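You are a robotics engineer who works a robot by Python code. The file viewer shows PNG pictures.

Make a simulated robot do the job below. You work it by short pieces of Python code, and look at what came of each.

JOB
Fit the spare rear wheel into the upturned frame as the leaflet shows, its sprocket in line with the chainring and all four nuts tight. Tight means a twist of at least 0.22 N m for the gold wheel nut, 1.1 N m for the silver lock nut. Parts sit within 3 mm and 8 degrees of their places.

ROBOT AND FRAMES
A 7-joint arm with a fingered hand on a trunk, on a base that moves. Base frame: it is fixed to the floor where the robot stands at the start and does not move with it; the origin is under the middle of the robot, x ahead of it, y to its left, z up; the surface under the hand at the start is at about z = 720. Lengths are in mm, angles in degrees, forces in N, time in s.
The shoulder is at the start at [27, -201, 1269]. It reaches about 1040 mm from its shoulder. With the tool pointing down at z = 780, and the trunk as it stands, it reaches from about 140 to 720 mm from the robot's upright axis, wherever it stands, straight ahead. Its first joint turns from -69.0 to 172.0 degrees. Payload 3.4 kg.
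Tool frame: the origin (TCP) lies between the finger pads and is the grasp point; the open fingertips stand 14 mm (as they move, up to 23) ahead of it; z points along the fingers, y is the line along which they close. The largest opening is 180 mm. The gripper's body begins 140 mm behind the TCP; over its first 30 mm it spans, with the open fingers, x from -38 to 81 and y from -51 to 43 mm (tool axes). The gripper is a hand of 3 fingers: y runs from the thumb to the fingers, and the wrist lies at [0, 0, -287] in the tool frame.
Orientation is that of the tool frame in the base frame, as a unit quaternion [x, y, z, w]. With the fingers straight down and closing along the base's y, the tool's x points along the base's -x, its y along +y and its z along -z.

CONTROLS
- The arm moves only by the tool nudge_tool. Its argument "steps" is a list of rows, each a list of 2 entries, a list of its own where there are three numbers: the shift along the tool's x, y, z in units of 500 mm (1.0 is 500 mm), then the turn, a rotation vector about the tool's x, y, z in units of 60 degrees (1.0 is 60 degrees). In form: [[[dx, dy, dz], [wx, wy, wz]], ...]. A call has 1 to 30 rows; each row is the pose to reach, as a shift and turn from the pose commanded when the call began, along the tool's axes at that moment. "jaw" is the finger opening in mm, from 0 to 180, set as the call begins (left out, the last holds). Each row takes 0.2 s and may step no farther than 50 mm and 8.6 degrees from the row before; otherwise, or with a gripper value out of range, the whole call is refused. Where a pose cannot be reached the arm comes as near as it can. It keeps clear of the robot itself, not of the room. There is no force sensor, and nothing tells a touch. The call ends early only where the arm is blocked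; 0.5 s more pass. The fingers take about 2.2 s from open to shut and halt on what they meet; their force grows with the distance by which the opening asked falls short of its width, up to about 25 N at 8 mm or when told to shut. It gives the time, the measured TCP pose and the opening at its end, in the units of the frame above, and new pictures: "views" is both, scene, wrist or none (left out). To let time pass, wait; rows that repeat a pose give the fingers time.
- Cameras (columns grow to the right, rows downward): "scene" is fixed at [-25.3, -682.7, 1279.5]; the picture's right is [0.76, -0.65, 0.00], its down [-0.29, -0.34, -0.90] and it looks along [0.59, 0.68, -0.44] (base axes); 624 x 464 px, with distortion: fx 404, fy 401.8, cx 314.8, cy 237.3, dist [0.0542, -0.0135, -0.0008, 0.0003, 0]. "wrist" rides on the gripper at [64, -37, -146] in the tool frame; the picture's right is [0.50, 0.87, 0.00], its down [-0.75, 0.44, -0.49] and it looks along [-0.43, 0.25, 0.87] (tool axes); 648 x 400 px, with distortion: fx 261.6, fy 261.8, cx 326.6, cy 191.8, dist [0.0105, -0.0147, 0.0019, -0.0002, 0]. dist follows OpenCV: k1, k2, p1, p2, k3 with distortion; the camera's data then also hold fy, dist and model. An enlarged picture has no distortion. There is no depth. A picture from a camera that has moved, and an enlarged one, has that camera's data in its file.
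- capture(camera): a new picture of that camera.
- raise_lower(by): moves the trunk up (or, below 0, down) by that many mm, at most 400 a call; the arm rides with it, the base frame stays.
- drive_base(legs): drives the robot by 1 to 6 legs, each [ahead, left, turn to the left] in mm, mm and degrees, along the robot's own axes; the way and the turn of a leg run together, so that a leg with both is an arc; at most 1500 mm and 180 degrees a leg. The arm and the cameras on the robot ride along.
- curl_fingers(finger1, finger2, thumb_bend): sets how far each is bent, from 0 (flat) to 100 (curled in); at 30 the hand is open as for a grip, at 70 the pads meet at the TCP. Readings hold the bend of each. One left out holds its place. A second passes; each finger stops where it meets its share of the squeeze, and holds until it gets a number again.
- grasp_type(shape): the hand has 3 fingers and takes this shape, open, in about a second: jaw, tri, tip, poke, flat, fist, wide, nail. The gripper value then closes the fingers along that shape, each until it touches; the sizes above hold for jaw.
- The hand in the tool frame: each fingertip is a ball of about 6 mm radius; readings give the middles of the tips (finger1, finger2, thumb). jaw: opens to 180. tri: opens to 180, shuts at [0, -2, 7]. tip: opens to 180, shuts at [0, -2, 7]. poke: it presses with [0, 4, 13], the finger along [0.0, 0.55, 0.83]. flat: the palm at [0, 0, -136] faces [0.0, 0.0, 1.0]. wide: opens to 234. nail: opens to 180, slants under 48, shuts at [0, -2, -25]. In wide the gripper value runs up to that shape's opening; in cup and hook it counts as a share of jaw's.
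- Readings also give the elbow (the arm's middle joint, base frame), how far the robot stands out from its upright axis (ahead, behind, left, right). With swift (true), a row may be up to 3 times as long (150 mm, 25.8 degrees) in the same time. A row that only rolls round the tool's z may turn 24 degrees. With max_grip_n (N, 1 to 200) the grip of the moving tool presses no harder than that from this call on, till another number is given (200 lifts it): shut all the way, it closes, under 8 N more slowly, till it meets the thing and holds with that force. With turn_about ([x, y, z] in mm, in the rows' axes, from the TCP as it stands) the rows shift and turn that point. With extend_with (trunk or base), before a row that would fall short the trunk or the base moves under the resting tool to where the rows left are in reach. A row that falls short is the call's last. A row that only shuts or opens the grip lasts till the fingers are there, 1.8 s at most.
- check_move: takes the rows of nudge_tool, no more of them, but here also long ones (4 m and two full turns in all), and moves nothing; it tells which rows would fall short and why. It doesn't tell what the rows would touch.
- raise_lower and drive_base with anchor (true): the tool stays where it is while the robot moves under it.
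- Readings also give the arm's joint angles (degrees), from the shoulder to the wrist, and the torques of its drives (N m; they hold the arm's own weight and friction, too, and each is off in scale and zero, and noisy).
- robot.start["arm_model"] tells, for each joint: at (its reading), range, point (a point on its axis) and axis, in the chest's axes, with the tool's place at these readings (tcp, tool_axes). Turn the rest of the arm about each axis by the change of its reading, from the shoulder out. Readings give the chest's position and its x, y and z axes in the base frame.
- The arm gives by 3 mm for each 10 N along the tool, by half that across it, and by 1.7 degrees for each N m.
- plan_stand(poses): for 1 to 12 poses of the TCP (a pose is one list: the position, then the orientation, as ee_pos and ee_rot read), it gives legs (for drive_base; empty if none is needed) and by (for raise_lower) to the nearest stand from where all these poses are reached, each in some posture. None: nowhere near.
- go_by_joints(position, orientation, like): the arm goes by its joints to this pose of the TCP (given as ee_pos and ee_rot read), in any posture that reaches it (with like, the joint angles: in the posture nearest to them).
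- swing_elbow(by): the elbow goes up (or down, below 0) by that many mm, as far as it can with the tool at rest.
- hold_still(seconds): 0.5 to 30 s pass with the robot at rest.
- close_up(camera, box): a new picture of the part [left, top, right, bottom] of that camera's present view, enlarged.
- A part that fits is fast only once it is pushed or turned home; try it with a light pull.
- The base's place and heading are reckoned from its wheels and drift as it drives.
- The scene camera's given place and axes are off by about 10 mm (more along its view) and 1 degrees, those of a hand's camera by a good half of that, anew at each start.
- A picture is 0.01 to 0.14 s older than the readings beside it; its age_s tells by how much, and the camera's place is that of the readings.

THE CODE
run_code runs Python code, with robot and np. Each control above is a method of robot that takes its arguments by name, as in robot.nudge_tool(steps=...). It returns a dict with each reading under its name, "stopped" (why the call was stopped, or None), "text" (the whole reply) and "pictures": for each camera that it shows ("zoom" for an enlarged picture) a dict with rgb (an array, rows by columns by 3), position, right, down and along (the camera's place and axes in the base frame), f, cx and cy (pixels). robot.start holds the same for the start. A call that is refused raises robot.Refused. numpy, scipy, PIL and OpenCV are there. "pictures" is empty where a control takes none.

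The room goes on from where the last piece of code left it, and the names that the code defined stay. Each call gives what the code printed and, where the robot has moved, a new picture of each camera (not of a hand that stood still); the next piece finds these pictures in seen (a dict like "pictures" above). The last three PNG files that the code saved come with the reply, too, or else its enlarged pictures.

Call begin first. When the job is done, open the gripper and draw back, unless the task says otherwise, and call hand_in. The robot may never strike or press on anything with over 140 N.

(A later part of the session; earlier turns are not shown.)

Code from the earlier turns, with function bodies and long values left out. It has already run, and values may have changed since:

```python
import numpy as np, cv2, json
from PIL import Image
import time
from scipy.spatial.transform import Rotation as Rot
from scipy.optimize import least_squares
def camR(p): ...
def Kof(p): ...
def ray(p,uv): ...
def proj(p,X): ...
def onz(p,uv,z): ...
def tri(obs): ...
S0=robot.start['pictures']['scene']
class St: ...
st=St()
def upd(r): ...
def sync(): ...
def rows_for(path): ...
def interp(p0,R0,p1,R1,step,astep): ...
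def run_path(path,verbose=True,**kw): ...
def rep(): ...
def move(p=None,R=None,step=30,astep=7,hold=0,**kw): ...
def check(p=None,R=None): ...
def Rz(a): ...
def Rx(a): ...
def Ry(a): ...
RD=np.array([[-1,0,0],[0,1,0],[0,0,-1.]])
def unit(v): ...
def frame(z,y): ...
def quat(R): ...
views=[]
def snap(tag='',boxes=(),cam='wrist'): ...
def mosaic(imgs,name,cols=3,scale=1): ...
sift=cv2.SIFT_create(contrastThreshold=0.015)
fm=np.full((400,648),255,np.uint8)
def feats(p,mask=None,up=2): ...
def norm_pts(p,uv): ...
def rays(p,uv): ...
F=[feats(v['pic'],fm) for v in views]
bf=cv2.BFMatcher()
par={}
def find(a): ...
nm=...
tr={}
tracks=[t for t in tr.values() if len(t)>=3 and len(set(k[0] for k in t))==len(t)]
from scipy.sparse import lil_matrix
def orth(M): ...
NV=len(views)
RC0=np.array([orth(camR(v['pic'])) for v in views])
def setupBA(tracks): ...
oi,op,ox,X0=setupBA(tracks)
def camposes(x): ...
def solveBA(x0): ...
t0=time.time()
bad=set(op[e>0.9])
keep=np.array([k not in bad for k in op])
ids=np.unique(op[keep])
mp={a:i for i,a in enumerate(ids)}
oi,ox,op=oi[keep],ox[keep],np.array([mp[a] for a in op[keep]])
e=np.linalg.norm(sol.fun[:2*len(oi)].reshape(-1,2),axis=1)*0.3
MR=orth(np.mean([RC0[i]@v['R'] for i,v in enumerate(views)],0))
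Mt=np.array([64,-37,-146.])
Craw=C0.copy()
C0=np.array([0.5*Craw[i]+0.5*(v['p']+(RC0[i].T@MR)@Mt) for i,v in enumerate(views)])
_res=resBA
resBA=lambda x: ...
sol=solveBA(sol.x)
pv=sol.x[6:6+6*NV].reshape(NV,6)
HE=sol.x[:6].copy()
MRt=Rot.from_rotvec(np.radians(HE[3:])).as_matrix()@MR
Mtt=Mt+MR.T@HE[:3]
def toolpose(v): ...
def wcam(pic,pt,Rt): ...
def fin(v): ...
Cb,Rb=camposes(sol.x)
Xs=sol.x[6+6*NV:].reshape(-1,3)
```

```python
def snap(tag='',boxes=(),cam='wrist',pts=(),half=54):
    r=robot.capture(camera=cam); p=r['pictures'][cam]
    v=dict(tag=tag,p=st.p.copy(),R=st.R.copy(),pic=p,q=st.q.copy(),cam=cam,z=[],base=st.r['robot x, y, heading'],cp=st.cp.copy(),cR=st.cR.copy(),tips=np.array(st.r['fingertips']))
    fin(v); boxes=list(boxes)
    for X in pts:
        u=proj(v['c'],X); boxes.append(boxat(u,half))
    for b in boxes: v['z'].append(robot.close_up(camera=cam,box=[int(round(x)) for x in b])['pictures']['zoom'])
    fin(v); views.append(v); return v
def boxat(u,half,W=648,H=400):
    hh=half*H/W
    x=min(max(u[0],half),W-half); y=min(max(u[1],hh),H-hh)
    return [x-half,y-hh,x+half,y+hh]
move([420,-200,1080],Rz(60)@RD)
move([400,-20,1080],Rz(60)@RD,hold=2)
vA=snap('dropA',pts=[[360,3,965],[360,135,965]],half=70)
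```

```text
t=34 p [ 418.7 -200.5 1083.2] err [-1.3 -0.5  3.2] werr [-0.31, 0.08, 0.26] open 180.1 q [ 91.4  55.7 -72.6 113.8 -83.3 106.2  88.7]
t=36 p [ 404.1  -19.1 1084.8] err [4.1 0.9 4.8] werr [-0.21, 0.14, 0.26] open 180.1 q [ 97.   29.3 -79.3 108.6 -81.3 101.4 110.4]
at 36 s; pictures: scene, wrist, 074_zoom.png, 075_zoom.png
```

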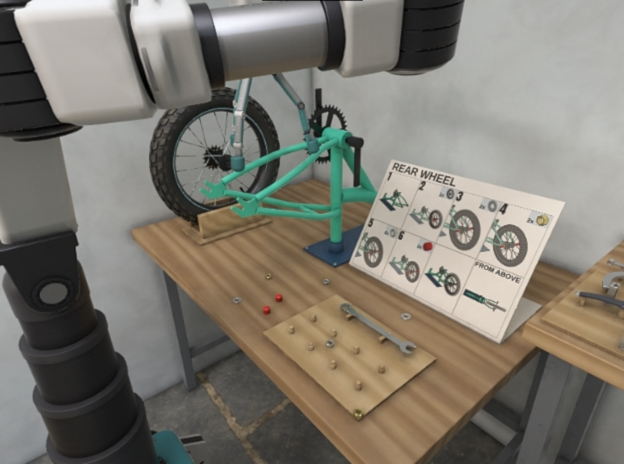

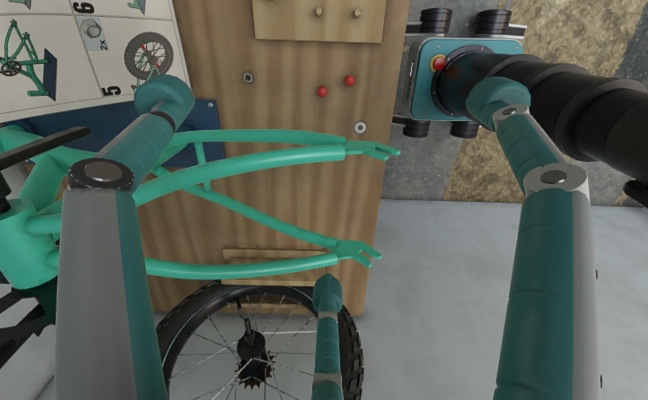

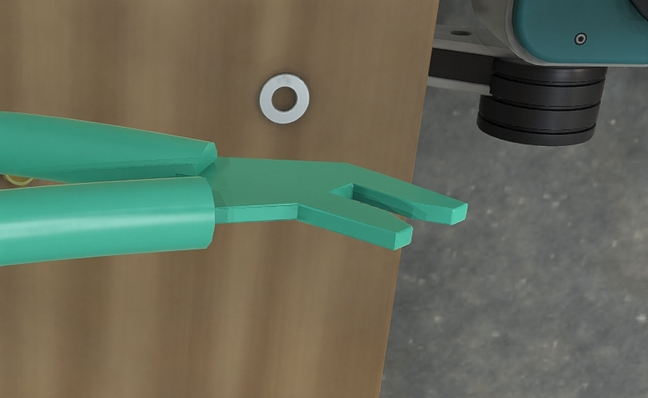

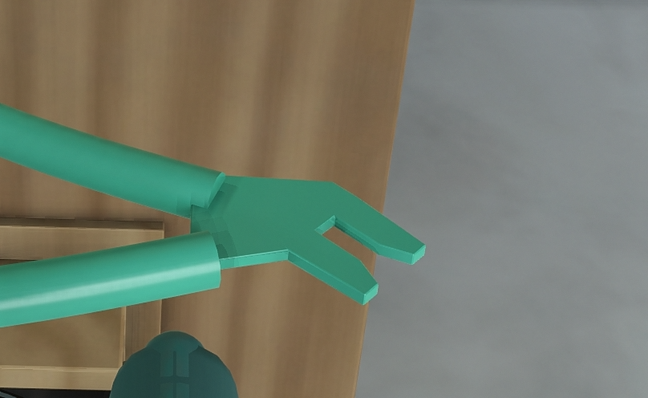

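```python
AM=robot.start['arm_model']
A_at=np.array(AM['at']);A_pt=np.array(AM['point']);A_ax=np.array([unit(a) for a in AM['axis']]);A_rng=np.array(AM['range'])
A_tcp=np.array(AM['tcp']);A_R=orth(np.array(AM['tool_axes']).T)
def fk_chest(q):
    R=np.eye(3);t=np.zeros(3);pts=[];axs=[]
    for i in range(7):
        pts.append(R@A_pt[i]+t);axs.append(R@A_ax[i])
        Ri=Rot.from_rotvec(A_ax[i]*np.radians(q[i]-A_at[i])).as_matrix()
        t=t+R@(A_pt[i]-Ri@A_pt[i]);R=R@Ri
    return R@A_tcp+t,R@A_R,np.array(pts),np.array(axs)
def chest(r=None):
    r=st.r if r is None else r
    return np.array(r['chest position']),orth(np.array(r['chest axes']).T)
def fk(q,ch=None):
    c,Rc=chest() if ch is None else ch
    p,R,pts,axs=fk_chest(q)
    return Rc@p+c,Rc@R,pts@Rc.T+c,axs@Rc.T
p,R,pts,axs=fk(st.q); print(p,st.p,np.degrees(Rot.from_matrix(R@st.R.T).as_rotvec())); print(pts,st.r['elbow'])
def ik(p,R,q0,ch=None,w=0.02,lockw=None):
    def f(q):
        pp,RR,_,_=fk(q,ch)
        return np.r_[pp-p,np.degrees(Rot.from_matrix(RR@R.T).as_rotvec())*5,w*(q-q0)]
    s=least_squares(f,np.clip(q0,A_rng[:,0]+1,A_rng[:,1]-1),bounds=(A_rng[:,0],A_rng[:,1]))
    return s.x,np.linalg.norm(s.fun[:6])
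def iks(p,R,ch=None,n=25,seed=0):
    rs=np.random.RandomState(seed);out=[]
    for k in range(n):
        q0=rs.uniform(A_rng[:,0]*0.8,A_rng[:,1]*0.8)
        q,e=ik(np.array(p,float),R,q0,ch,w=0.003)
        if e<0.5: out.append(q)
    return sorted(out,key=lambda q:q[0])
def show_ik(p,R,ch=None,n=25):
    for q in iks(p,R,ch,n):
        pts=fk(q,ch)[2]; print(np.round(q),'elbow',np.round(pts[3]),'wrist',np.round(pts[5]))
RR0=frame([0,1,0],[0,0,1])
print(RR0)
show_ik([365,-30,965],RR0)
print(st.r['text'])
```

```text
[ 400.3  -15.1 1085.8] [ 404.1  -19.1 1084.8] [-0.1 -0.3 -0.1]
[[  28.2 -126.4 1261. ]
 [  28.3 -201.3 1261. ]
 [ 128.5 -257.7 1270.5]
 [ 377.2 -362.1 1300.1]
 [ 426.5 -258.1 1326.9]
 [ 399.6  -13.4 1373.1]
 [ 399.8  -13.7 1318. ]] [376.4, -361.9, 1302.6]
[[-1.  0.  0.]
 [ 0.  0.  1.]
 [ 0.  1.  0.]]
[ -8.  28.   3. 124. 115. -77. -68.] elbow [   6. -386.  922.] wrist [ 365. -317.  965.]
[ -7.  31.   1. 123. 117. -74. -69.] elbow [   8. -402.  932.] wrist [ 365. -317.  965.]
[ -7.  35.  -1. 123. 119. -71. -71.] elbow [  12. -420.  943.] wrist [ 365. -317.  965.]
[ -7.  15.  10. 124. 108. -90. -63.] elbow [   4. -309.  891.] wrist [ 365. -317.  965.]
[  -5.    4.   17.  124.  103. -102.  -60.] elbow [  17. -235.  876.] wrist [ 365. -317.  965.]
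[  -1.   -8.   25.  125.   98. -115.  -58.] elbow [  42. -163.  877.] wrist [ 365. -317.  965.]
[  -1.   -8.   25.  125.   98. -115.  -58.] elbow [  42. -163.  877.] wrist [ 365. -317.  965.]
[  4.  55. -38. 107. -34.  54.  70.] elbow [  63. -503. 1023.] wrist [ 365. -317.  965.]
[ 14.  62. -54. 110. -21.  49.  59.] elbow [  90. -529. 1066.] wrist [ 365. -317.  965.]
[ 15.  63. -57. 110. -20.  48.  58.] elbow [  94. -531. 1070.] wrist [ 365. -317.  965.]
[ 23.  65. -67. 111. -13.  47.  52.] elbow [ 109. -539. 1092.] wrist [ 365. -317.  965.]
[ 30.  67. -76. 112.  -8.  46.  47.] elbow [ 121. -543. 1108.] wrist [ 365. -317.  965.]
[ 31.  67. -77. 113.  -7.  45.  46.] elbow [ 123. -544. 1110.] wrist [ 365. -317.  965.]
[ 36.  68. -83. 113.  -4.  45.  43.] elbow [ 130. -546. 1120.] wrist [ 365. -317.  965.]
[  81.   64. -118.  111. -164.  -47. -137.] elbow [ 215. -536. 1211.] wrist [ 365. -317.  965.]
[  81.   64. -118.  111. -164.  -47. -137.] elbow [ 215. -536. 1211.] wrist [ 365. -317.  965.]
[  81.   64. -118.  111. -164.  -47. -137.] elbow [ 215. -536. 1211.] wrist [ 365. -317.  965.]
[  81.   64. -118.  111. -164.  -47. -137.] elbow [ 215. -536. 1211.] wrist [ 365. -317.  965.]
[  85.   63. -124.  110. -160.  -48. -141.] elbow [ 226. -530. 1221.] wrist [ 365. -317.  965.]
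[  99.   51. -147.  107. -141.  -57. -156.] elbow [ 283. -492. 1268.] wrist [ 365. -317.  965.]
time_s: 36.2
ee_pos: [404.1, -19.1, 1084.8]
ee_rot: [-0.502, 0.865, -0.001, -0.002]
opening: 180.1
shape: jaw
bend: [30.0, 30.0, 30.0]
fingertips: [[83.0, 47.8, 7.5], [-83.3, 48.6, 7.0], [0.3, -95.8, 6.6]]
joint angles: [97.0, 29.3, -79.3, 108.6, -81.3, 101.4, 110.4]
joint torques: [21.62, -2.6, 8.69, -4.1, 0.69, -0.18, 0.37]
elbow: [376.4, -361.9, 1302.6]
joints allow a turn about the tool's z of: [60.0, -280.0]
trunk travel left (down, up): [-367.0, 175.0]
robot x, y, heading: [-1.0, -3.2, -0.2]
stands out: [514.0, 256.0, 239.0, 436.0]
chest position: [12.2, -4.4, 1261.0]
chest axes: [[0.9995, 0.0002, -0.0306], [-0.0001, 1.0, 0.0034], [0.0306, -0.0034, 0.9995]]
at 36 s; pictures: none, as the robot has not moved
```

```python
move([400,-180,1060],Rz(60)@RD)
Rv=Rx(80)@Rz(150)@RD
print(check([400,-140,1000],Rv))
move([400,-140,1000],Rv,hold=2)
print(st.r['elbow'])
vB=snap('dropB',pts=[[360,3,965],[360,135,965]],half=60)
```

```text
t=38 p [ 398.9 -179.  1060.4] err [-1.1  1.   0.4] werr [-0.11, 0.2, 0.16] open 180.1 q [ 91.1  54.9 -76.8 118.  -84.1 101.9  93.4]
every row is in reach
fingertips at the last pose, as now bent (base frame): [[448.0, -146.0, 918.0], [304.0, -132.0, 1000.0], [448.0, -117.0, 1082.0]]
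t=42 p [ 398.9 -139.4 1002.8] err [-1.1  0.6  2.8] werr [-0.14, 0.18, -0.24] open 180.1 q [ 51.5  79.2 -88.9 108.7 -10.   54.2 -93.3]
[107.6, -572.7, 1205.2]
at 42 s; pictures: scene, wrist, 081_zoom.png, 082_zoom.png
```

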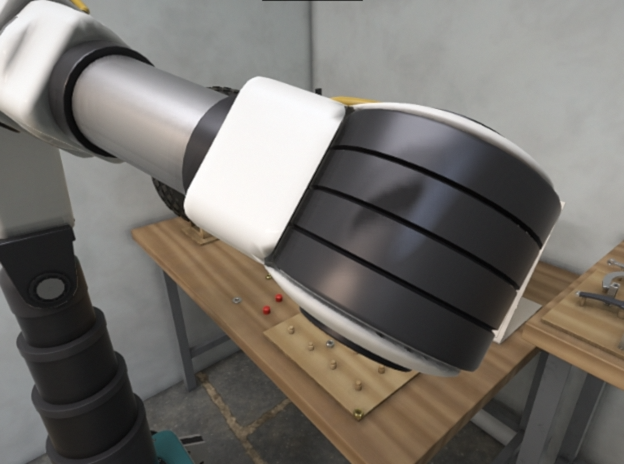

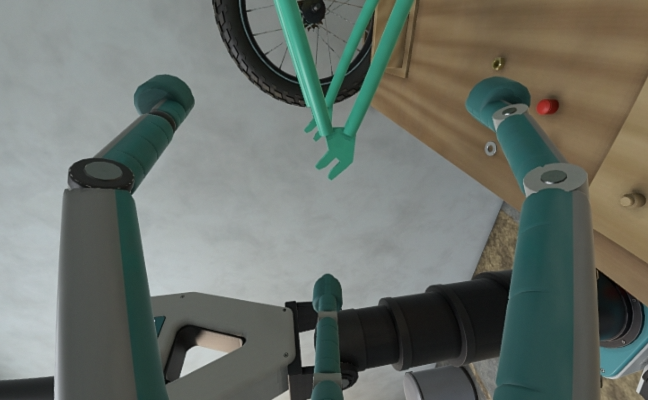

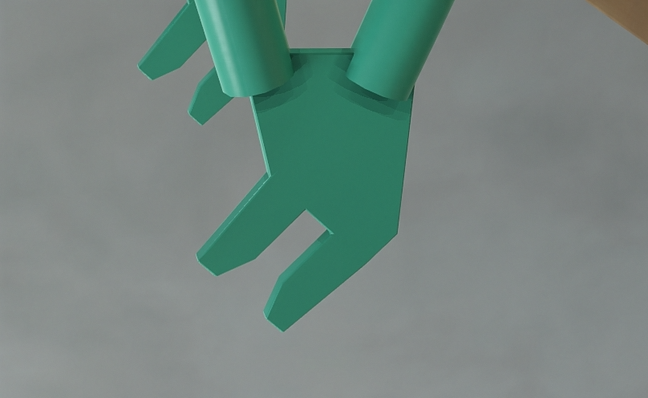

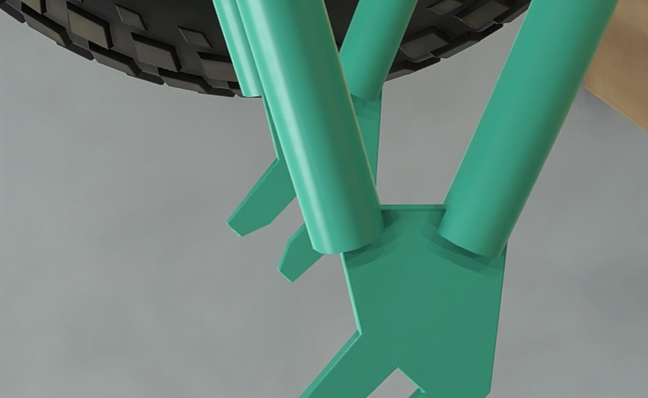

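```python
a,b=vA['zc'][0],vB['zc'][0]
DR={}
for n,u,w in [('upTipO',(393,233),(198,261)),('upTipI',(412,226),(217,276)),('loTipI',(452,209),(265,317)),('loTipO',(467,204),(283,332)),('slotU',(329,192),(306,210)),('slotL',(353,184),(332,233)),('knee',(297,204),(270,177)),('kneeL',(345,163),(398,234))]:
    X,e=tri([(a,u),(b,w)]);DR[n]=X;print('R',n,X,e)
print('R inner face', tri([(a,(394,250)),(b,(196,254))]))
a,b=vA['zc'][1],vB['zc'][1]
DL={}
for n,u,w in [('upTipO',(363,293),(228,226)),('upTipI',(378,283),(242,237)),('loTipI',(413,253),(279,271)),('loTipO',(425,245),(291,282)),('knee',(288,251),(277,158))]:
    X,e=tri([(a,u),(b,w)]);DL[n]=X;print('L',n,X,e)
def ony(p,uv,y):
    o,v=ray(p,uv); return o+v*(y-o[1])/v[1]
def onplane(p,uv,X,n):
    o,v=ray(p,uv); n=np.array(n,float); return o+v*((X-o)@n)/(v@n)
yl=np.mean([x[1] for x in DL.values()])
print(ony(a,(315,230),yl),ony(a,(334,217),yl), ony(a,(333,182),yl))
```

```text
R upTipO [349.   -0.2 993.5] [0.6, 0.6]
R upTipI [344.5   0.  989.2] [0.2, 0.2]
R loTipI [333.3   0.2 978.1] [0.3, 0.3]
R loTipO [328.8   0.6 973.8] [0.3, 0.3]
R slotU [359.3  -0.2 969.1] [0.4, 0.4]
R slotL [353.1   0.  963. ] [0.1, 0.1]
R knee [367.6  -0.3 977.3] [0.4, 0.4]
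R kneeL [352.3  -0.1 947.7] [0.5, 0.5]
R inner face (array([348.6,   3.8, 993.4]), [0.3, 0.3])
L upTipO [351.4 142.2 993.5] [0.6, 0.6]
L upTipI [347.1 142.9 989.2] [0.2, 0.2]
L loTipI [335.8 142.5 978. ] [0.2, 0.2]
L loTipO [331.8 143.  974.2] [0.1, 0.1]
L knee [370.7 142.6 977.9] [0.0, 0.0]
[362.3 142.6 969.2] [356.3 142.6 963.6] [354.9 142.6 948.3]
at 42 s; pictures: none, as the robot has not moved
```

```python
move([400,-160,1100],Rx(30)@Rz(90)@RD)
move([420,-50,1150],Rx(20)@Rz(60)@RD)
R1=Rx(20)@Rz(60)@RD
print(check([450,170,1130],R1))
move([450,170,1130],R1,hold=2)
print(st.r['elbow'])
vC=snap('wheelA',pts=[[530,400,965]],half=70)
```

```text
t=45 p [ 400.3 -157.8 1101.2] err [0.3 2.2 1.2] werr [-0.26, 0.06, 0.1] open 180.1 q [ 88.8  72.6 -77.7 117.1 -65.2  78.3  44.1]
t=46 p [ 419.7  -48.7 1151.6] err [-0.3  1.3  1.6] werr [0.03, -0.13, -0.07] open 180.1 q [ 97.9  48.5 -79.8 111.8 -71.6  84.4  95.4]
every row is in reach
fingertips at the last pose, as now bent (base frame): [[366.0, 129.0, 1108.0], [449.0, 264.0, 1157.0], [533.0, 129.0, 1108.0]]
t=49 p [ 449.3  173.7 1130.9] err [-0.7  3.7  0.9] werr [0.1, 0.16, 0.08] open 180.1 q [ 98.3  15.1 -84.4  91.4 -78.1  77.8 106.9]
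[395.9, -271.8, 1348.7]
at 49 s; pictures: scene, wrist, 089_zoom.png
```

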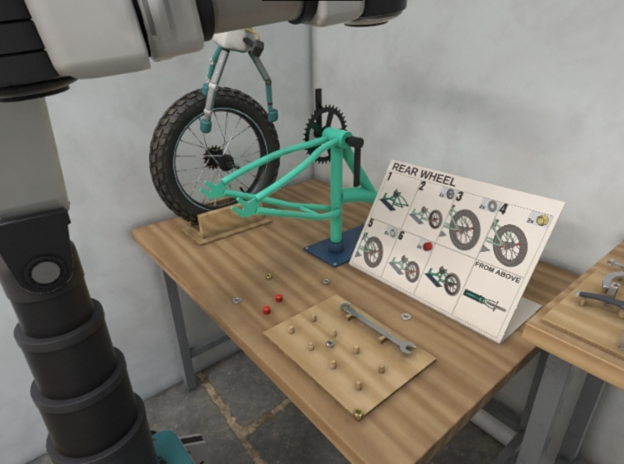

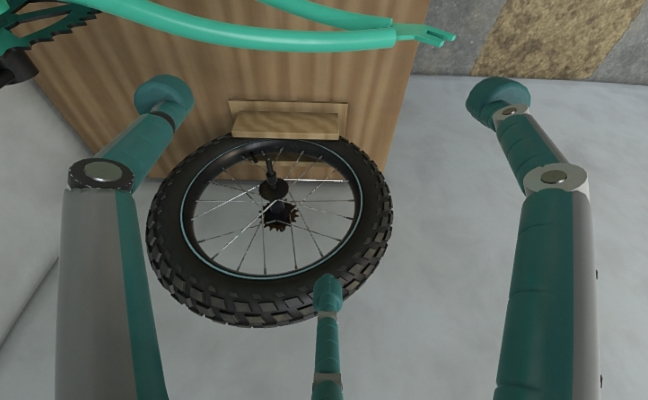

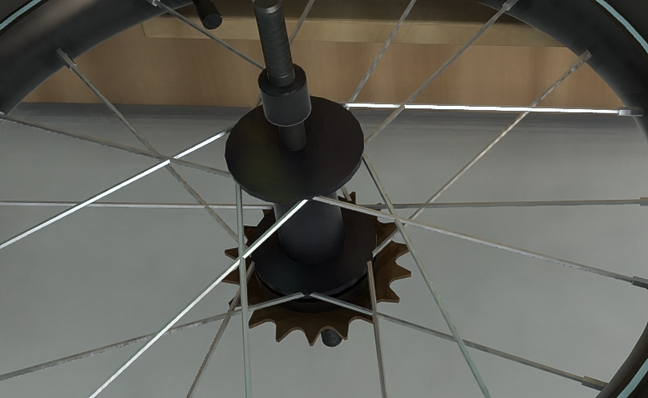

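```python
def addzoom(v,u=None,half=54,X=None,box=None):
    if X is not None: u=proj(v['c'],X)
    if box is None: box=boxat(u,half)
    z=robot.close_up(camera='wrist',box=[int(round(x)) for x in box])['pictures']['zoom']
    v['z'].append(z); v['zc'].append(wcam(z,v['tp'],v['tR'])); return v['zc'][-1]
addzoom(vC,(275,190),80)
R1=Rx(10)@Rz(0)@RD
print(check([330,230,1150],R1))
move([330,230,1150],R1,hold=2)
print(st.r['elbow'])
vD=snap('wheelB',pts=[[530,370,965]],half=90)
```

```text
every row is in reach
fingertips at the last pose, as now bent (base frame): [[246.0, 280.0, 1152.0], [412.0, 280.0, 1152.0], [329.0, 138.0, 1127.0]]
t=52 p [ 330.4  232.2 1148.9] err [ 0.4  2.2 -1.1] werr [0.1, 0.1, 0.12] open 180.1 q [ 130.7   -1.5 -109.5   95.8  -48.2   60.6  172.1]
[327.7, -163.0, 1534.7]
at 52 s; pictures: scene, wrist, 091_zoom.png, 095_zoom.png
```

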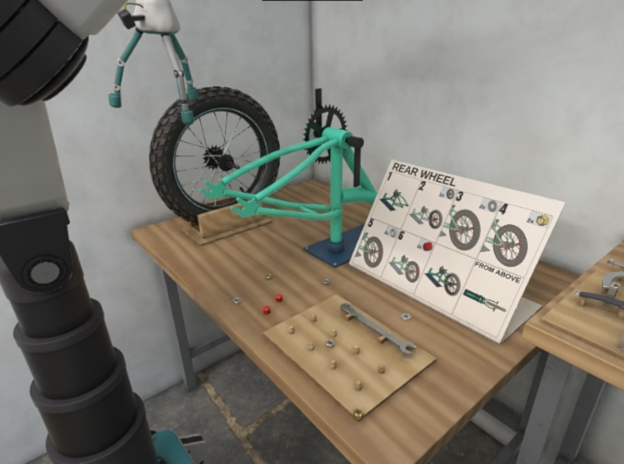

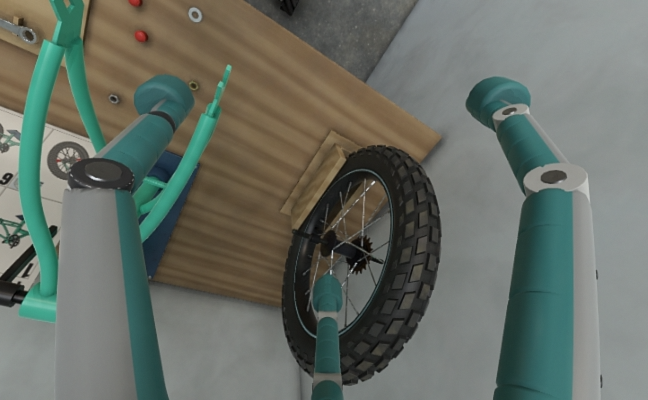

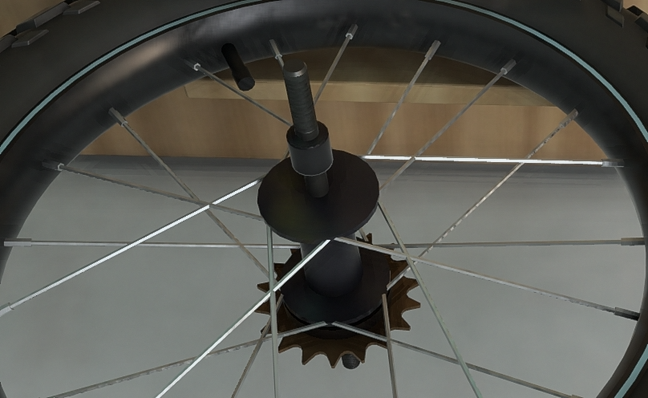

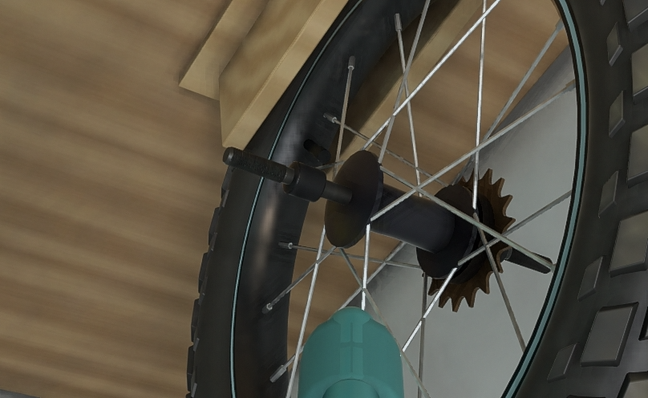

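```python
a,b=vC['zc'][1],vD['zc'][0]
WP={}
for n,u,w in [('tip',(294,68),(229,156)),('collar',(308,137),(291,178)),('flange',(318,195),(353,199)),('far',(351,360),(549,266))]:
    X,e=tri([(a,u),(b,w)]);WP[n]=X;print(n,X,e)
# teal stripe points
def stripe(p,mask=None):
    hsv=cv2.cvtColor(p['rgb'],cv2.COLOR_RGB2HSV).astype(int)
    m=(hsv[...,0]>85)&(hsv[...,0]<102)&(hsv[...,1]>30)&(hsv[...,1]<120)&(hsv[...,2]>80)
    if mask is not None: m&=mask>0
    return m
m=stripe(vC['c'],fm); ys,xs=np.nonzero(m)
P=np.array([ony(vC['c'],(x,y),385) for x,y in zip(xs,ys)])
rr=np.hypot(P[:,0]-WP['flange'][0],P[:,2]-WP['flange'][2]); print(np.histogram(rr,bins=np.arange(130,200,5)))
def draw(p,pts,name,up=1,col=(255,0,0)):
    im=cv2.resize(p['rgb'],None,fx=up,fy=up,interpolation=cv2.INTER_CUBIC).copy()
    for u in np.atleast_2d(proj(p,pts)):
        if np.all(np.abs(u)<5000): cv2.circle(im,tuple(int(round(((x+0.5)*up-0.5)*16)) for x in u),16,col,-1,cv2.LINE_AA,4)
    if name: Image.fromarray(im).save(name)
    return im
def circ(c,n,r,N=60):
    n=unit(n);e1=unit(np.cross(n,[0,0,1] if abs(n[2])<0.9 else [1,0,0]));e2=np.cross(n,e1);t=np.linspace(0,2*np.pi,N,endpoint=False)
    return np.array(c)+r*(np.outer(np.cos(t),e1)+np.outer(np.sin(t),e2))
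ax=unit(WP['far']-WP['tip']);cw=(WP['far']+WP['tip'])/2;print(ax*100,cw)
pts=np.r_[circ(cw,ax,cw[2]-728),circ(cw-ax*15,ax,165)]
mosaic([draw(vC['c'],pts,None,1),draw(vD['c'],pts,None,1)],'m.png',2,1.2)
```

```text
tip [541.7 326.2 941.3] [0.3, 0.3]
collar [541.1 360.6 943.9] [0.1, 0.1]
flange [543.2 398.9 941.7] [0.0, 0.0]
far [546.5 535.8 939.4] [0.6, 0.6]
(array([  0,  15,  28,  41,  44,  78, 116, 101,   0,   0,   0,   0,   0]), array([130, 135, 140, 145, 150, 155, 160, 165, 170, 175, 180, 185, 190, 195]))
[  2.3 100.   -0.9] [544.1 431.  940.4]
at 52 s; pictures: m.png
```

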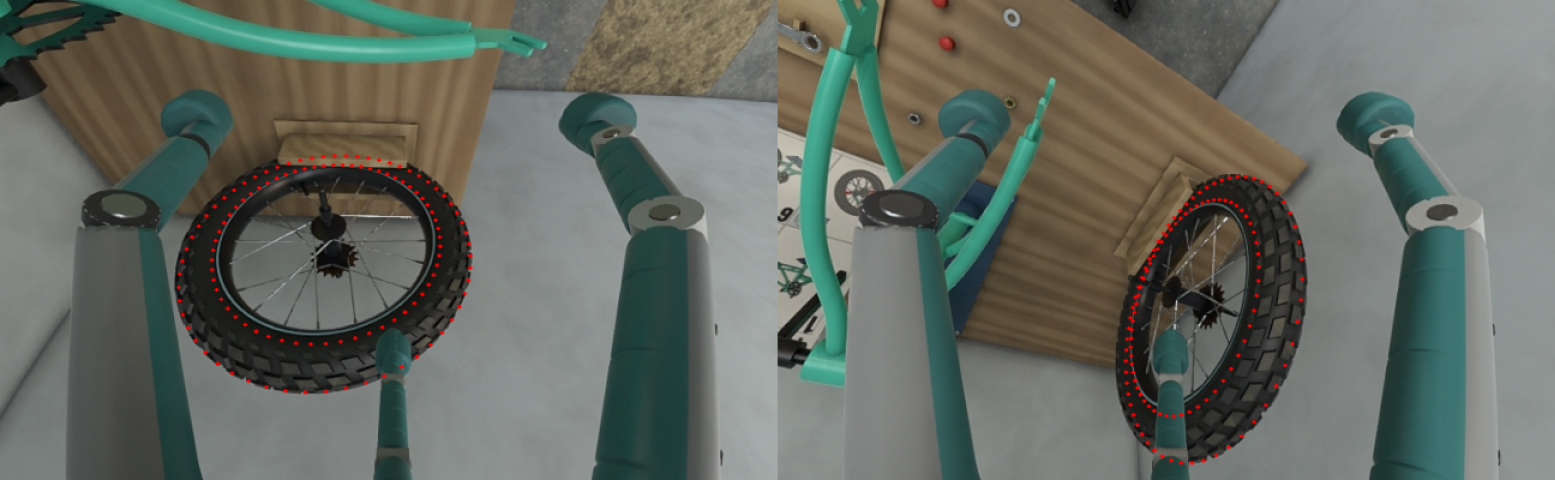

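```python
def szoom(box): return robot.close_up(camera='scene',box=[int(round(x)) for x in box])['pictures']['zoom']
zL=szoom([345,150,570,345])
z1=szoom([180,150,284,227]); z2=szoom([222,255,350,350]); z3=szoom([320,290,450,430])
uvS,dS=feats(zL,None,1)
# descriptors of BA tracks
Xs=sol.x[6+6*NV:].reshape(-1,3)
corr=[]
for i in range(NV):
    m=[a for a,b in bf.knnMatch(F[i][1],dS,k=2) if a.distance<0.75*b.distance]
    idx=np.nonzero(oi==i)[0]; 
    for x in m:
        n_=norm_pts(views[i]['pic'],[F[i][0][x.queryIdx]])[0]
        d=np.linalg.norm(ox[idx]-n_,axis=1)
        if len(d) and d.min()<1e-4: corr.append((op[idx[d.argmin()]],x.trainIdx))
corr=list(set(corr)); print(len(corr))
XL=np.array([Xs[a] for a,b in corr]);UL=np.array([uvS[b] for a,b in corr])
print(np.median(proj(zL,XL)-UL,0),(proj(zL,XL)-UL).std(0))
```

```text
222
[-10.4   7.4] [101.1  55.9]
at 52 s; pictures: 098_zoom.png, 099_zoom.png, 100_zoom.png
```

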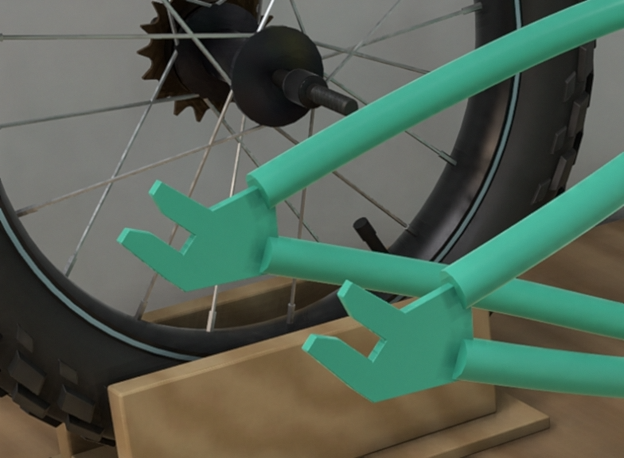

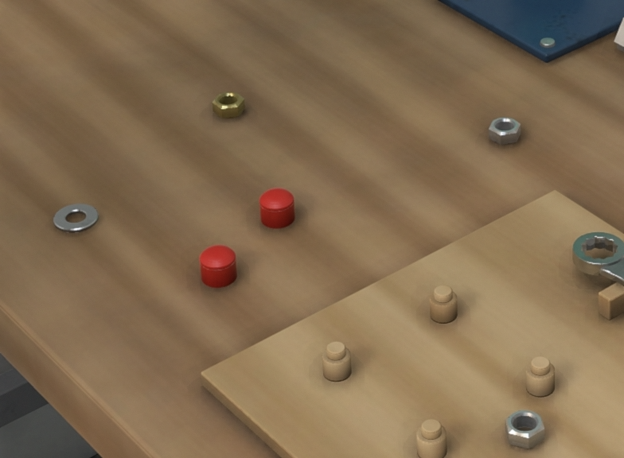

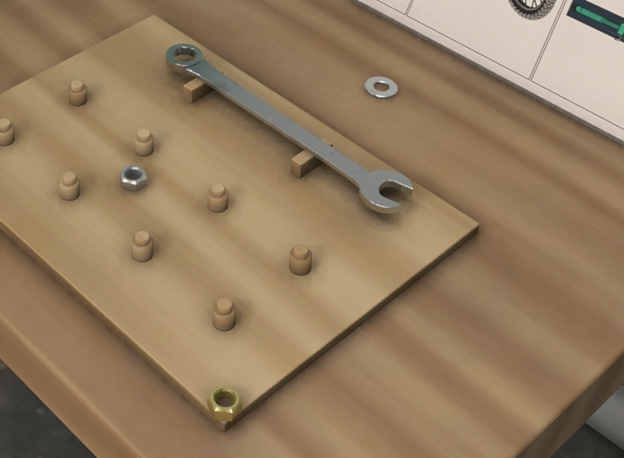

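```python
def blob(p,u,kind,rad=14):
    x0,y0=int(u[0]-rad),int(u[1]-rad)
    if x0<0 or y0<0 or x0+2*rad>p['rgb'].shape[1] or y0+2*rad>p['rgb'].shape[0]: return None
    c=p['rgb'][y0:y0+2*rad,x0:x0+2*rad].astype(float)
    if kind=='red': m=(c[...,0]>1.9*c[...,1])&(c[...,0]>60)
    else: m=(c[...,2]>0.88*c[...,0])&(c[...,2]>90)
    if m.sum()<12: return None
    ys,xs=np.nonzero(m); h=cv2.convexHull(np.c_[xs,ys].astype(np.float32)); M=cv2.moments(h)
    if M['m00']<5: return None
    return np.array([x0+M['m10']/M['m00'],y0+M['m01']/M['m00']])
PT={}
for n,X,k in [('cap1',[421,-15,727],'red'),('cap2',[373,-32,727],'red'),('washA',[590,-252,722],'g'),('washB',[347,52,722],'g')]:
    obs=[]
    for v in views[:NV]:
        u=proj(v['c'],X)
        if 0<u[0]<648 and 0<u[1]<400 and fm[int(u[1]),int(u[0])]:
            b=blob(v['c'],u,k,20)
            if b is not None: obs.append((v['c'],b))
    for it in range(6):
        X,e=tri(obs)
        if max(e)<1.0: break
        obs.pop(int(np.argmax(e)))
    PT[n]=X; print(n,X,e)
sc=[(z1,DR['upTipO'],(354,284)),(z1,DR['loTipI'],(317,336)),(z1,DR['loTipO'],(308,351)),(z1,DR['knee'],(407,313)),(z1,DR['kneeL'],(374,403)),(z1,DR['slotL'],(373,363)),
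(z1,DL['upTipO'],(163,183)),(z1,DL['upTipI'],(153,196)),(z1,DL['loTipI'],(131,230)),(z1,DL['loTipO'],(122,243)),(z1,DL['knee'],(215,211)),(z1,WP['tip'],(352,107)),
(z2,PT['cap1'],(277,208)),(z2,PT['cap2'],(218,266)),(z2,PT['washB'],(76,218)),(z3,PT['washA'],(381,87))]
ok=np.linalg.norm(proj(zL,XL)-UL-np.median(proj(zL,XL)-UL,0),axis=1)<5
def scam(pic,x=None):
    x=SCx if x is None else x
    q=dict(pic); R=Rot.from_rotvec(np.radians(x[3:])).as_matrix()@orth(camR(S0)); q['position']=S0['position']+x[:3]; q['right'],q['down'],q['along']=R; return q
def f(x):
    e=[(proj(scam(z,x),X)-u) for z,X,u in sc]
    return np.r_[np.ravel(e),0.3*(proj(scam(zL,x),XL[ok])-UL[ok]).ravel()]
s=least_squares(f,np.zeros(6),loss='soft_l1'); SCx=s.x; print(np.round(SCx,2).tolist(),ok.sum()); print(s.fun[:2*len(sc)].reshape(-1,2).T, s.fun[2*len(sc):].std()/0.3)
```

```text
cap1 [415.  -19.9 725.6] [0.3, 0.2, 0.3, 0.1, 0.2, 0.1, 0.2, 0.4, 0.3]
cap2 [368.8 -41.4 732.1] [3.4, 11.0, 3.6, 2.9, 2.1, 0.7, 0.7]
washA [ 586.3 -260.1  721.3] [0.2, 0.1, 0.1, 0.1, 0.0, 0.2, 0.1, 0.2]
washB [340.3  46.3 720.8] [0.0, 0.1, 0.3, 0.2, 0.4, 0.2, 0.3]
[-8.19, 2.35, 8.66, 0.55, 0.27, -0.91] 165
[[  0.1   1.3  -0.3  -1.9   1.2  -0.2  -0.9  -0.4  -0.8  -0.7  -2.7   0.1   1.2   7.7   1.9  -0. ]
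 [ -0.7   0.9   0.8   0.4   0.4  -0.6  -0.3  -0.5   0.6  -0.7  -1.3   0.7  -0.4 -11.3  -0.8  -0.8]] 0.7941526578762397
at 52 s; pictures: none, as the robot has not moved
```

```python
for u in [(412,72),(530,79),(646,85)]: print('wall',onz(vC['c'],u,0))
for u in [(418,1),(366,82)]: print('wall',onz(vD['c'],u,0))
S=scam(S0)
for n,a in [('tab corner',(133,229)),('tab near',(375,464)),('tab far',(314,179)),('tab R',(577,277)),('leaf',(349,264)),('leaf',(500,343)),('tab2',(522,333))]: print(n,onz(S,a,720))
print('base corners',[onz(vA['c'],u,300) for u in [(404,34),(394,122),(525,35)]])
AX=unit([0.020,1,0]); AC=np.array([354.8,73.3,968.8])
RL0=frame(-AX,[0,0,1]); RR0=frame(AX,[0,0,1])
pL=AC+AX*95; pR=AC-AX*95
P=lambda p,R:list(map(float,p))+quat(R)
print(robot.plan_stand(poses=[P(pL,RL0),P(pL+AX*70,RL0)])['text'])
print(robot.plan_stand(poses=[P(pL,RL0),P(pL+AX*70,RL0),P(pR,RR0),P([330,-370,730],Rz(90)@RD),P([586,-260,730],Rz(90)@RD)])['text'])
def chest_at(bx,by,h,z):
    c,Rc=np.array([12,-1.,0]),Ry(1.6)
    return np.array([bx,by,z])+Rz(h)@c,Rz(h)@Rc
for b in [(-100,250,0,1260),(-100,350,0,1260),(-50,300,30,1260),(-50,350,0,1100),(-100,200,30,1260)]:
    print(b); 
    ch=chest_at(*b)
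    Q=iks(pL,RL0,ch,12)
    for q in Q[::max(1,len(Q)//4)]: print('  ',np.round(q),np.round(fk(q,ch)[2][3]))
```

```text
wall [ 52.8 625.3   0. ]
wall [-524.3  650.4    0. ]
wall [-1131.3   656.9     0. ]
wall [-67.2 642.3   0. ]
wall [305.3 635.4   0. ]
tab corner [297.9 621.7 720. ]
tab near [ 276.9 -442.2  720. ]
tab far [1062.1  601.8  720. ]
tab R [1032.1 -442.6  720. ]
leaf [656.7 -13.9 720. ]
leaf [ 657.9 -436.8  720. ]
tab2 [ 720.3 -451.4  720. ]
base corners [array([ 175.2, -124.9,  300. ]), array([168.9, 142.7, 300. ]), array([-194.7, -129.2,  300. ])]
legs: [[150.0, 225.0, 0.0], [0.0, 0.0, 30.0]]
by: 0.0
legs: [[150.0, 225.0, 0.0], [0.0, 0.0, 30.0]]
by: 0.0
(-100, 250, 0, 1260)
(-100, 350, 0, 1260)
   [  15.  -23.  -17.   71. -107. -114.   89.] [ 40. 309. 926.]
   [  15.  -22.  -19.   71. -106. -115.   88.] [ 42. 304. 924.]
   [  15.  -22.  -19.   71. -106. -115.   88.] [ 42. 304. 924.]
   [  15.  -22.  -19.   71. -106. -115.   88.] [ 42. 304. 924.]
   [  15.  -22.  -19.   71. -106. -115.   88.] [ 42. 304. 924.]
   [  15.  -22.  -19.   71. -106. -115.   88.] [ 42. 304. 924.]
   [  15.  -22.  -19.   71. -106. -115.   88.] [ 42. 304. 924.]
(-50, 300, 30, 1260)
   [   4.  -23.   -5.  112.   53.  115. -117.] [ 36. 297. 909.]
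   [   4.  -23.   -5.  112.   53.  115. -117.] [ 36. 297. 909.]
(-50, 350, 0, 1100)
   [  19.  -20.  -27.   94. -115. -115.   58.] [111. 298. 769.]
   [  19.  -20.  -27.   94. -115. -115.   58.] [111. 298. 769.]
   [  19.  -20.  -27.   94. -115. -115.   58.] [111. 298. 769.]
   [  19.  -20.  -27.   94. -115. -115.   58.] [111. 298. 769.]
   [  19.  -20.  -27.   94. -115. -115.   58.] [111. 298. 769.]
   [  19.  -20.  -27.   94. -115. -115.   58.] [111. 298. 769.]
(-100, 200, 30, 1260)
at 52 s; pictures: scene, wrist
```

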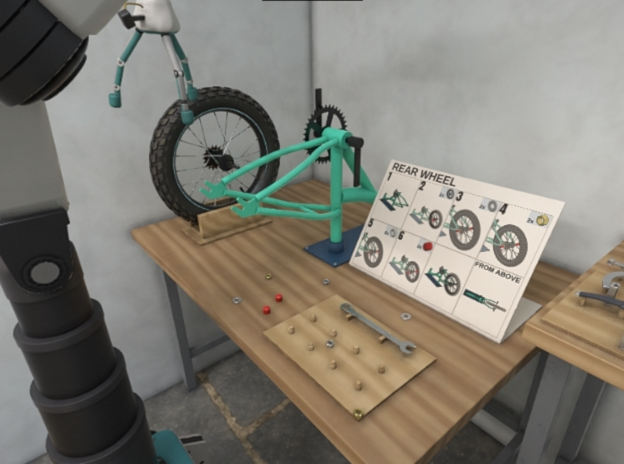

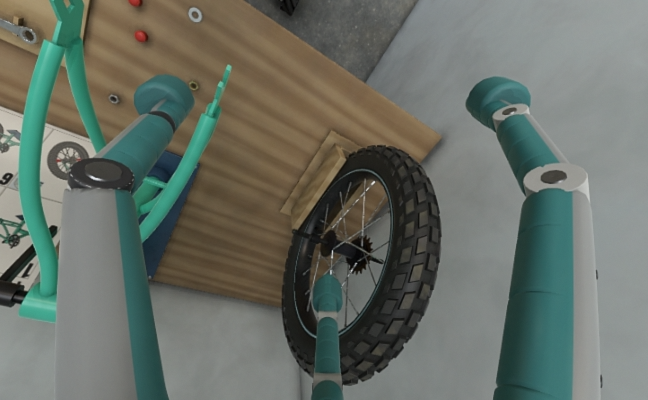

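```python
def rodr(a,t):
    K=np.array([[0,-a[2],a[1]],[a[2],0,-a[0]],[-a[1],a[0],0]]); return np.eye(3)+np.sin(t)*K+(1-np.cos(t))*K@K
def fk_chest(q):
    R=np.eye(3);t=np.zeros(3);pts=np.zeros((7,3));axs=np.zeros((7,3));d=np.radians(q-A_at)
    for i in range(7):
        pts[i]=R@A_pt[i]+t;axs[i]=R@A_ax[i]
        Ri=rodr(A_ax[i],d[i]); t=t+R@(A_pt[i]-Ri@A_pt[i]);R=R@Ri
    return R@A_tcp+t,R@A_R,pts,axs
def ikz(p,z,q0,ch,it=60,margin=True):
    # 5-dof IK (roll free) pushing joints away from the limits
    q=np.array(q0,float); mid=A_rng.mean(1); half=(A_rng[:,1]-A_rng[:,0])/2
    for k in range(it):
        pp,RR,pts,axs=fk(q,ch)
        e=np.r_[p-pp,300*np.cross(RR[:,2],z)]
        J=np.r_[np.cross(axs,pp-pts).T,300*(np.eye(3)-np.outer(RR[:,2],RR[:,2]))@axs.T][:,:6]
        Ji=J.T@np.linalg.inv(J@J.T+100*np.eye(6))
        dq=Ji@e
        if margin and k<it-8:
            m=np.minimum(q-A_rng[:,0],A_rng[:,1]-q)[:6]
            g=-np.sign(q-mid)[:6]*np.exp(-m/12)*0.4
            dq=dq+(np.eye(6)-Ji@J)@g
        dq*=min(1,0.35/(np.abs(dq).max()+1e-9))
        q[:6]=np.clip(q[:6]+np.degrees(dq),A_rng[:6,0],A_rng[:6,1])
    pp,RR,pts,axs=fk(q,ch)
    return q,np.linalg.norm(p-pp)+300*np.linalg.norm(RR[:,2]-z)
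def d_env(X,wheel=True):
    X=np.atleast_2d(X); d={}
    d['wall']=635-X[:,1]
    def box(lo,hi): return np.linalg.norm(np.maximum(np.maximum(np.array(lo)-X,X-np.array(hi)),0),axis=1)
    d['table']=box([277,-445,640],[1065,622,720])
    if wheel:
        r=np.hypot(X[:,0]-AC[0],X[:,2]-AC[2]); d['wheel']=np.hypot(np.maximum(r-182,0),X[:,1]-AC[1])-32
    d['frame']=np.minimum(box([340,-10,840],[720,155,1060]),box([600,-15,720],[1050,160,1175]))
    d['leaf']=box([655,-440,720],[800,-10,960])
    d['stand']=box([405,360,720],[680,500,800])
    d['tab2']=box([715,-1500,640],[1500,-450,900])
    return d
def clear(q,ch,wheel=True):
    pp,RR,pts,axs=fk(q,ch)
    seg=[(pts[0],pts[1],75),(pts[1],pts[3],70),(pts[3]-axs[3]*45,pts[3]+axs[3]*45,80),(pts[3],pts[5],60),(pts[5],pp-RR[:,2]*160,60)]
    best=(1e9,None)
    for k,(a,b,r) in enumerate(seg):
        X=a+np.linspace(0,1,7)[:,None]*(b-a)
        for n,d in d_env(X,wheel).items():
            if d.min()-r<best[0]: best=(d.min()-r,(k,n))
    return best
def bestq(p,z,ch,n=6,seed=1):
    rs=np.random.RandomState(seed);best=(-99,None,None,None)
    for k in range(n):
        q,e=ikz(p,z,rs.uniform(A_rng[:,0]*0.7,A_rng[:,1]*0.8),ch,40)
        if e>1: continue
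        m=np.minimum(q-A_rng[:,0],A_rng[:,1]-q)[:6].min(); c=clear(q,ch)
        s=min(m,c[0]/2)
        if s>best[0]: best=(s,q,m,c)
    return best
t0=time.time()
for b in [(-100,250,45,1400),(-50,250,45,1400),(-100,250,60,1400),(-50,250,70,1400),(-150,200,70,1400),(-100,300,90,1400),(0,280,40,1420),(-100,280,60,1300)]:
    ch=chest_at(*b); o=[]
    for p in [pL,pL+AX*70]:
        s,q,m,c=bestq(p,-AX,ch)
        o.append(None if q is None else (np.round(q[:6]).tolist(),round(m),round(c[0]),c[1],np.round(fk(q,ch)[2][3]).tolist()))
    print(b,*o,sep='\n    ')
print(time.time()-t0)
```

```text
(-100, 250, 45, 1400)
    ([79.0, 21.0, -143.0, 89.0, 116.0, -115.0], 0, 110, (2, 'wheel'), [395.0, 292.0, 1297.0])
    None
(-50, 250, 45, 1400)
    ([78.0, 20.0, -142.0, 94.0, 120.0, -113.0], 2, 113, (4, 'frame'), [439.0, 300.0, 1293.0])
    None
(-100, 250, 60, 1400)
    ([76.0, 41.0, -139.0, 98.0, 114.0, -112.0], 3, 113, (4, 'frame'), [433.0, 308.0, 1299.0])
    ([78.0, 31.0, -140.0, 88.0, 120.0, -114.0], 1, 50, (3, 'wall'), [405.0, 366.0, 1298.0])
(-50, 250, 70, 1400)
    ([71.0, 51.0, -133.0, 107.0, 116.0, -108.0], 7, 109, (2, 'frame'), [494.0, 331.0, 1289.0])
    ([75.0, 42.0, -135.0, 98.0, 122.0, -110.0], 5, 50, (3, 'wall'), [470.0, 388.0, 1293.0])
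(-150, 200, 70, 1400)
    ([32.0, -18.0, 78.0, 70.0, -122.0, -102.0], 5, 113, (4, 'frame'), [32.0, 374.0, 1080.0])
    ([43.0, -17.0, 89.0, 60.0, -133.0, -104.0], 6, 50, (3, 'wall'), [55.0, 423.0, 1120.0])
(-100, 300, 90, 1400)
    ([32.0, 79.0, -105.0, 112.0, 102.0, -102.0], 13, 113, (4, 'frame'), [471.0, 373.0, 1311.0])
    ([50.0, 75.0, -116.0, 107.0, 109.0, -106.0], 9, 50, (3, 'wall'), [462.0, 415.0, 1306.0])
(0, 280, 40, 1420)
    ([74.0, 16.0, -141.0, 97.0, 119.0, -112.0], 3, 105, (2, 'frame'), [473.0, 308.0, 1288.0])
    ([75.0, 6.0, -141.0, 86.0, 124.0, -114.0], 1, 50, (3, 'wall'), [441.0, 362.0, 1289.0])
(-100, 280, 60, 1300)
    ([10.0, -20.0, 42.0, 96.0, -110.0, -110.0], 3, 113, (4, 'frame'), [29.0, 332.0, 940.0])
    ([18.0, -23.0, 43.0, 88.0, -116.0, -113.0], 0, 50, (3, 'wall'), [37.0, 380.0, 960.0])
1.8743653297424316
at 52 s; pictures: none, as the robot has not moved
```

```python
import itertools
def base_clear(bx,by,h,z):
    c=np.array([[sx*256,sy*239,0] for sx in(-1,1) for sy in(-1,1)])@Rz(h).T+[bx,by,0]
    w=635-c[:,1].max()
    X=np.array([[bx,by,zz] for zz in np.linspace(600,z-250,5)]); dcol=min(d.min() for d in d_env(X).values())-85
    X=np.array([[0,yy,zz] for yy in(-120,0,120) for zz in (z-150,z)]+[[0,-200,z],[0,170,z]])@Rz(h).T+[bx,by,0]; dch=min(d.min() for d in d_env(X).values())-85
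    return w,dcol,dch,c[:,0].max()
t0=time.time();res=[]
for bx,by,h,z in itertools.product([-300,-200,-100,0,80],[150,250,350],[60,75,90,105,120],[1150,1280,1420]):
    bc=base_clear(bx,by,h,z)
    if min(bc[:3])<25 or bc[3]>330: continue
    ch=chest_at(bx,by,h,z)
    s,q,m,c=bestq(pL+AX*50,-AX,ch,5)
    if q is None: continue
    q2,e=ikz(pL-AX*15,-AX,q,ch,30)
    m2=np.minimum(q2-A_rng[:,0],A_rng[:,1]-q2)[:6].min()
    res.append((round(min(m,m2),1),(bx,by,h,z),np.round(q[:6]).tolist(),round(c[0]),c[1],round(clear(q2,ch)[0]),np.round(fk(q,ch)[2][3]).tolist(),np.round(bc).tolist()))
    if time.time()-t0>100: print('cut');break
for r_ in sorted(res,reverse=True)[:25]: print(r_)
```

```text
(np.float64(26.7), (-200, 150, 120, 1150), [32.0, 22.0, 110.0, 97.0, -127.0, -88.0], 15, (2, 'wall'), 38, [26.0, 504.0, 849.0], [144.0, 268.0, 181.0, 135.0])
(np.float64(24.8), (-200, 250, 120, 1150), [19.0, 19.0, 116.0, 103.0, -114.0, -85.0], -16, (2, 'wall'), 18, [45.0, 530.0, 809.0], [44.0, 299.0, 200.0, 135.0])
(np.float64(24.4), (-100, 150, 120, 1280), [39.0, 6.0, 119.0, 98.0, -125.0, -90.0], 24, (2, 'wall'), 53, [6.0, 494.0, 968.0], [144.0, 169.0, 129.0, 235.0])
(np.float64(23.8), (-300, 150, 120, 1150), [24.0, 35.0, 114.0, 77.0, -125.0, -91.0], 32, (2, 'wall'), 60, [19.0, 486.0, 872.0], [144.0, 366.0, 260.0, 35.0])
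(np.float64(23.6), (-200, 250, 120, 1280), [18.0, 13.0, 120.0, 89.0, -111.0, -89.0], 6, (2, 'wall'), 48, [9.0, 507.0, 922.0], [44.0, 297.0, 200.0, 135.0])
(np.float64(23.6), (-300, 250, 120, 1150), [10.0, 30.0, 119.0, 84.0, -112.0, -88.0], 2, (2, 'wall'), 44, [32.0, 511.0, 835.0], [44.0, 300.0, 200.0, 35.0])
(np.float64(23.5), (-300, 250, 90, 1280), [36.0, 11.0, 94.0, 72.0, -125.0, -91.0], 33, (2, 'wall'), 51, [6.0, 485.0, 973.0], [129.0, 300.0, 292.0, -61.0])
(np.float64(23.4), (-200, 250, 105, 1280), [-31.0, 105.0, -50.0, 112.0, 116.0, -92.0], 32, (2, 'wall'), 46, [334.0, 482.0, 1335.0], [76.0, 297.0, 236.0, 97.0])
(np.float64(22.9), (-200, 150, 120, 1280), [30.0, 18.0, 118.0, 83.0, -123.0, -92.0], 35, (2, 'wall'), 69, [6.0, 482.0, 960.0], [144.0, 265.0, 210.0, 135.0])
(np.float64(22.8), (-300, 150, 105, 1150), [40.0, 25.0, 97.0, 79.0, -132.0, -92.0], 44, (2, 'wall'), 64, [16.0, 477.0, 886.0], [176.0, 366.0, 222.0, -3.0])
(np.float64(22.7), (-200, 150, 105, 1280), [41.0, 8.0, 107.0, 83.0, -131.0, -92.0], 44, (2, 'wall'), 64, [7.0, 477.0, 987.0], [176.0, 265.0, 188.0, 97.0])
(np.float64(22.3), (-300, 250, 120, 1280), [8.0, 25.0, 121.0, 70.0, -108.0, -93.0], 26, (2, 'wall'), 70, [8.0, 486.0, 943.0], [44.0, 300.0, 200.0, 35.0])
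(np.float64(22.2), (-100, 250, 120, 1150), [27.0, 7.0, 115.0, 119.0, -115.0, -83.0], -27, (2, 'wall'), -2, [49.0, 542.0, 803.0], [44.0, 212.0, 175.0, 235.0])
(np.float64(22.1), (-300, 150, 120, 1280), [-30.0, 95.0, -77.0, 63.0, -53.0, 93.0], 46, (2, 'wall'), 54, [188.0, 472.0, 1279.0], [144.0, 364.0, 298.0, 35.0])
(np.float64(21.5), (-300, 250, 105, 1150), [-15.0, 119.0, -72.0, 107.0, 115.0, -94.0], 41, (2, 'wall'), 35, [209.0, 473.0, 1301.0], [76.0, 300.0, 248.0, -3.0])
(np.float64(21.4), (0, 250, 105, 1420), [22.0, 75.0, -93.0, 113.0, 115.0, -94.0], 47, (2, 'wall'), 57, [523.0, 466.0, 1298.0], [76.0, 134.0, 173.0, 297.0])
(np.float64(21.4), (-200, 250, 90, 1420), [33.0, -0.0, 102.0, 67.0, -123.0, -94.0], 45, (2, 'wall'), 59, [28.0, 472.0, 1088.0], [129.0, 298.0, 272.0, 39.0])
(np.float64(21.1), (-300, 350, 90, 1420), [18.0, 14.0, 94.0, 54.0, -107.0, -94.0], 34, (2, 'wall'), 48, [22.0, 479.0, 1069.0], [29.0, 200.0, 200.0, -61.0])
(np.float64(21.1), (-300, 350, 90, 1150), [-24.0, 123.0, -58.0, 114.0, 108.0, -94.0], 38, (2, 'wall'), 47, [235.0, 474.0, 1313.0], [29.0, 200.0, 200.0, -61.0])
(np.float64(21.0), (-300, 250, 75, 1150), [44.0, 4.0, 71.0, 81.0, -129.0, -94.0], 53, (2, 'wall'), 73, [20.0, 467.0, 875.0], [76.0, 300.0, 221.0, -3.0])
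(np.float64(20.8), (-300, 250, 120, 1420), [-39.0, 69.0, -55.0, 43.0, -70.0, 94.0], 41, (2, 'wall'), 42, [207.0, 471.0, 1288.0], [44.0, 300.0, 200.0, 35.0])
(np.float64(20.7), (-300, 250, 105, 1280), [-31.0, 101.0, -54.0, 94.0, 112.0, -94.0], 45, (2, 'wall'), 55, [242.0, 469.0, 1314.0], [76.0, 300.0, 248.0, -3.0])
(np.float64(20.6), (-100, 250, 120, 1280), [28.0, 1.0, 122.0, 104.0, -113.0, -86.0], -11, (2, 'wall'), 25, [9.0, 524.0, 929.0], [44.0, 210.0, 196.0, 235.0])
(np.float64(19.9), (-200, 250, 120, 1420), [13.0, 11.0, 121.0, 66.0, -104.0, -95.0], 39, (2, 'wall'), 77, [18.0, 473.0, 1052.0], [44.0, 298.0, 200.0, 135.0])
(np.float64(19.7), (80, 350, 90, 1420), [29.0, 63.0, -101.0, 121.0, 108.0, -94.0], 48, (2, 'wall'), 63, [608.0, 464.0, 1241.0], [29.0, 113.0, 200.0, 319.0])
at 52 s; pictures: none, as the robot has not moved
```

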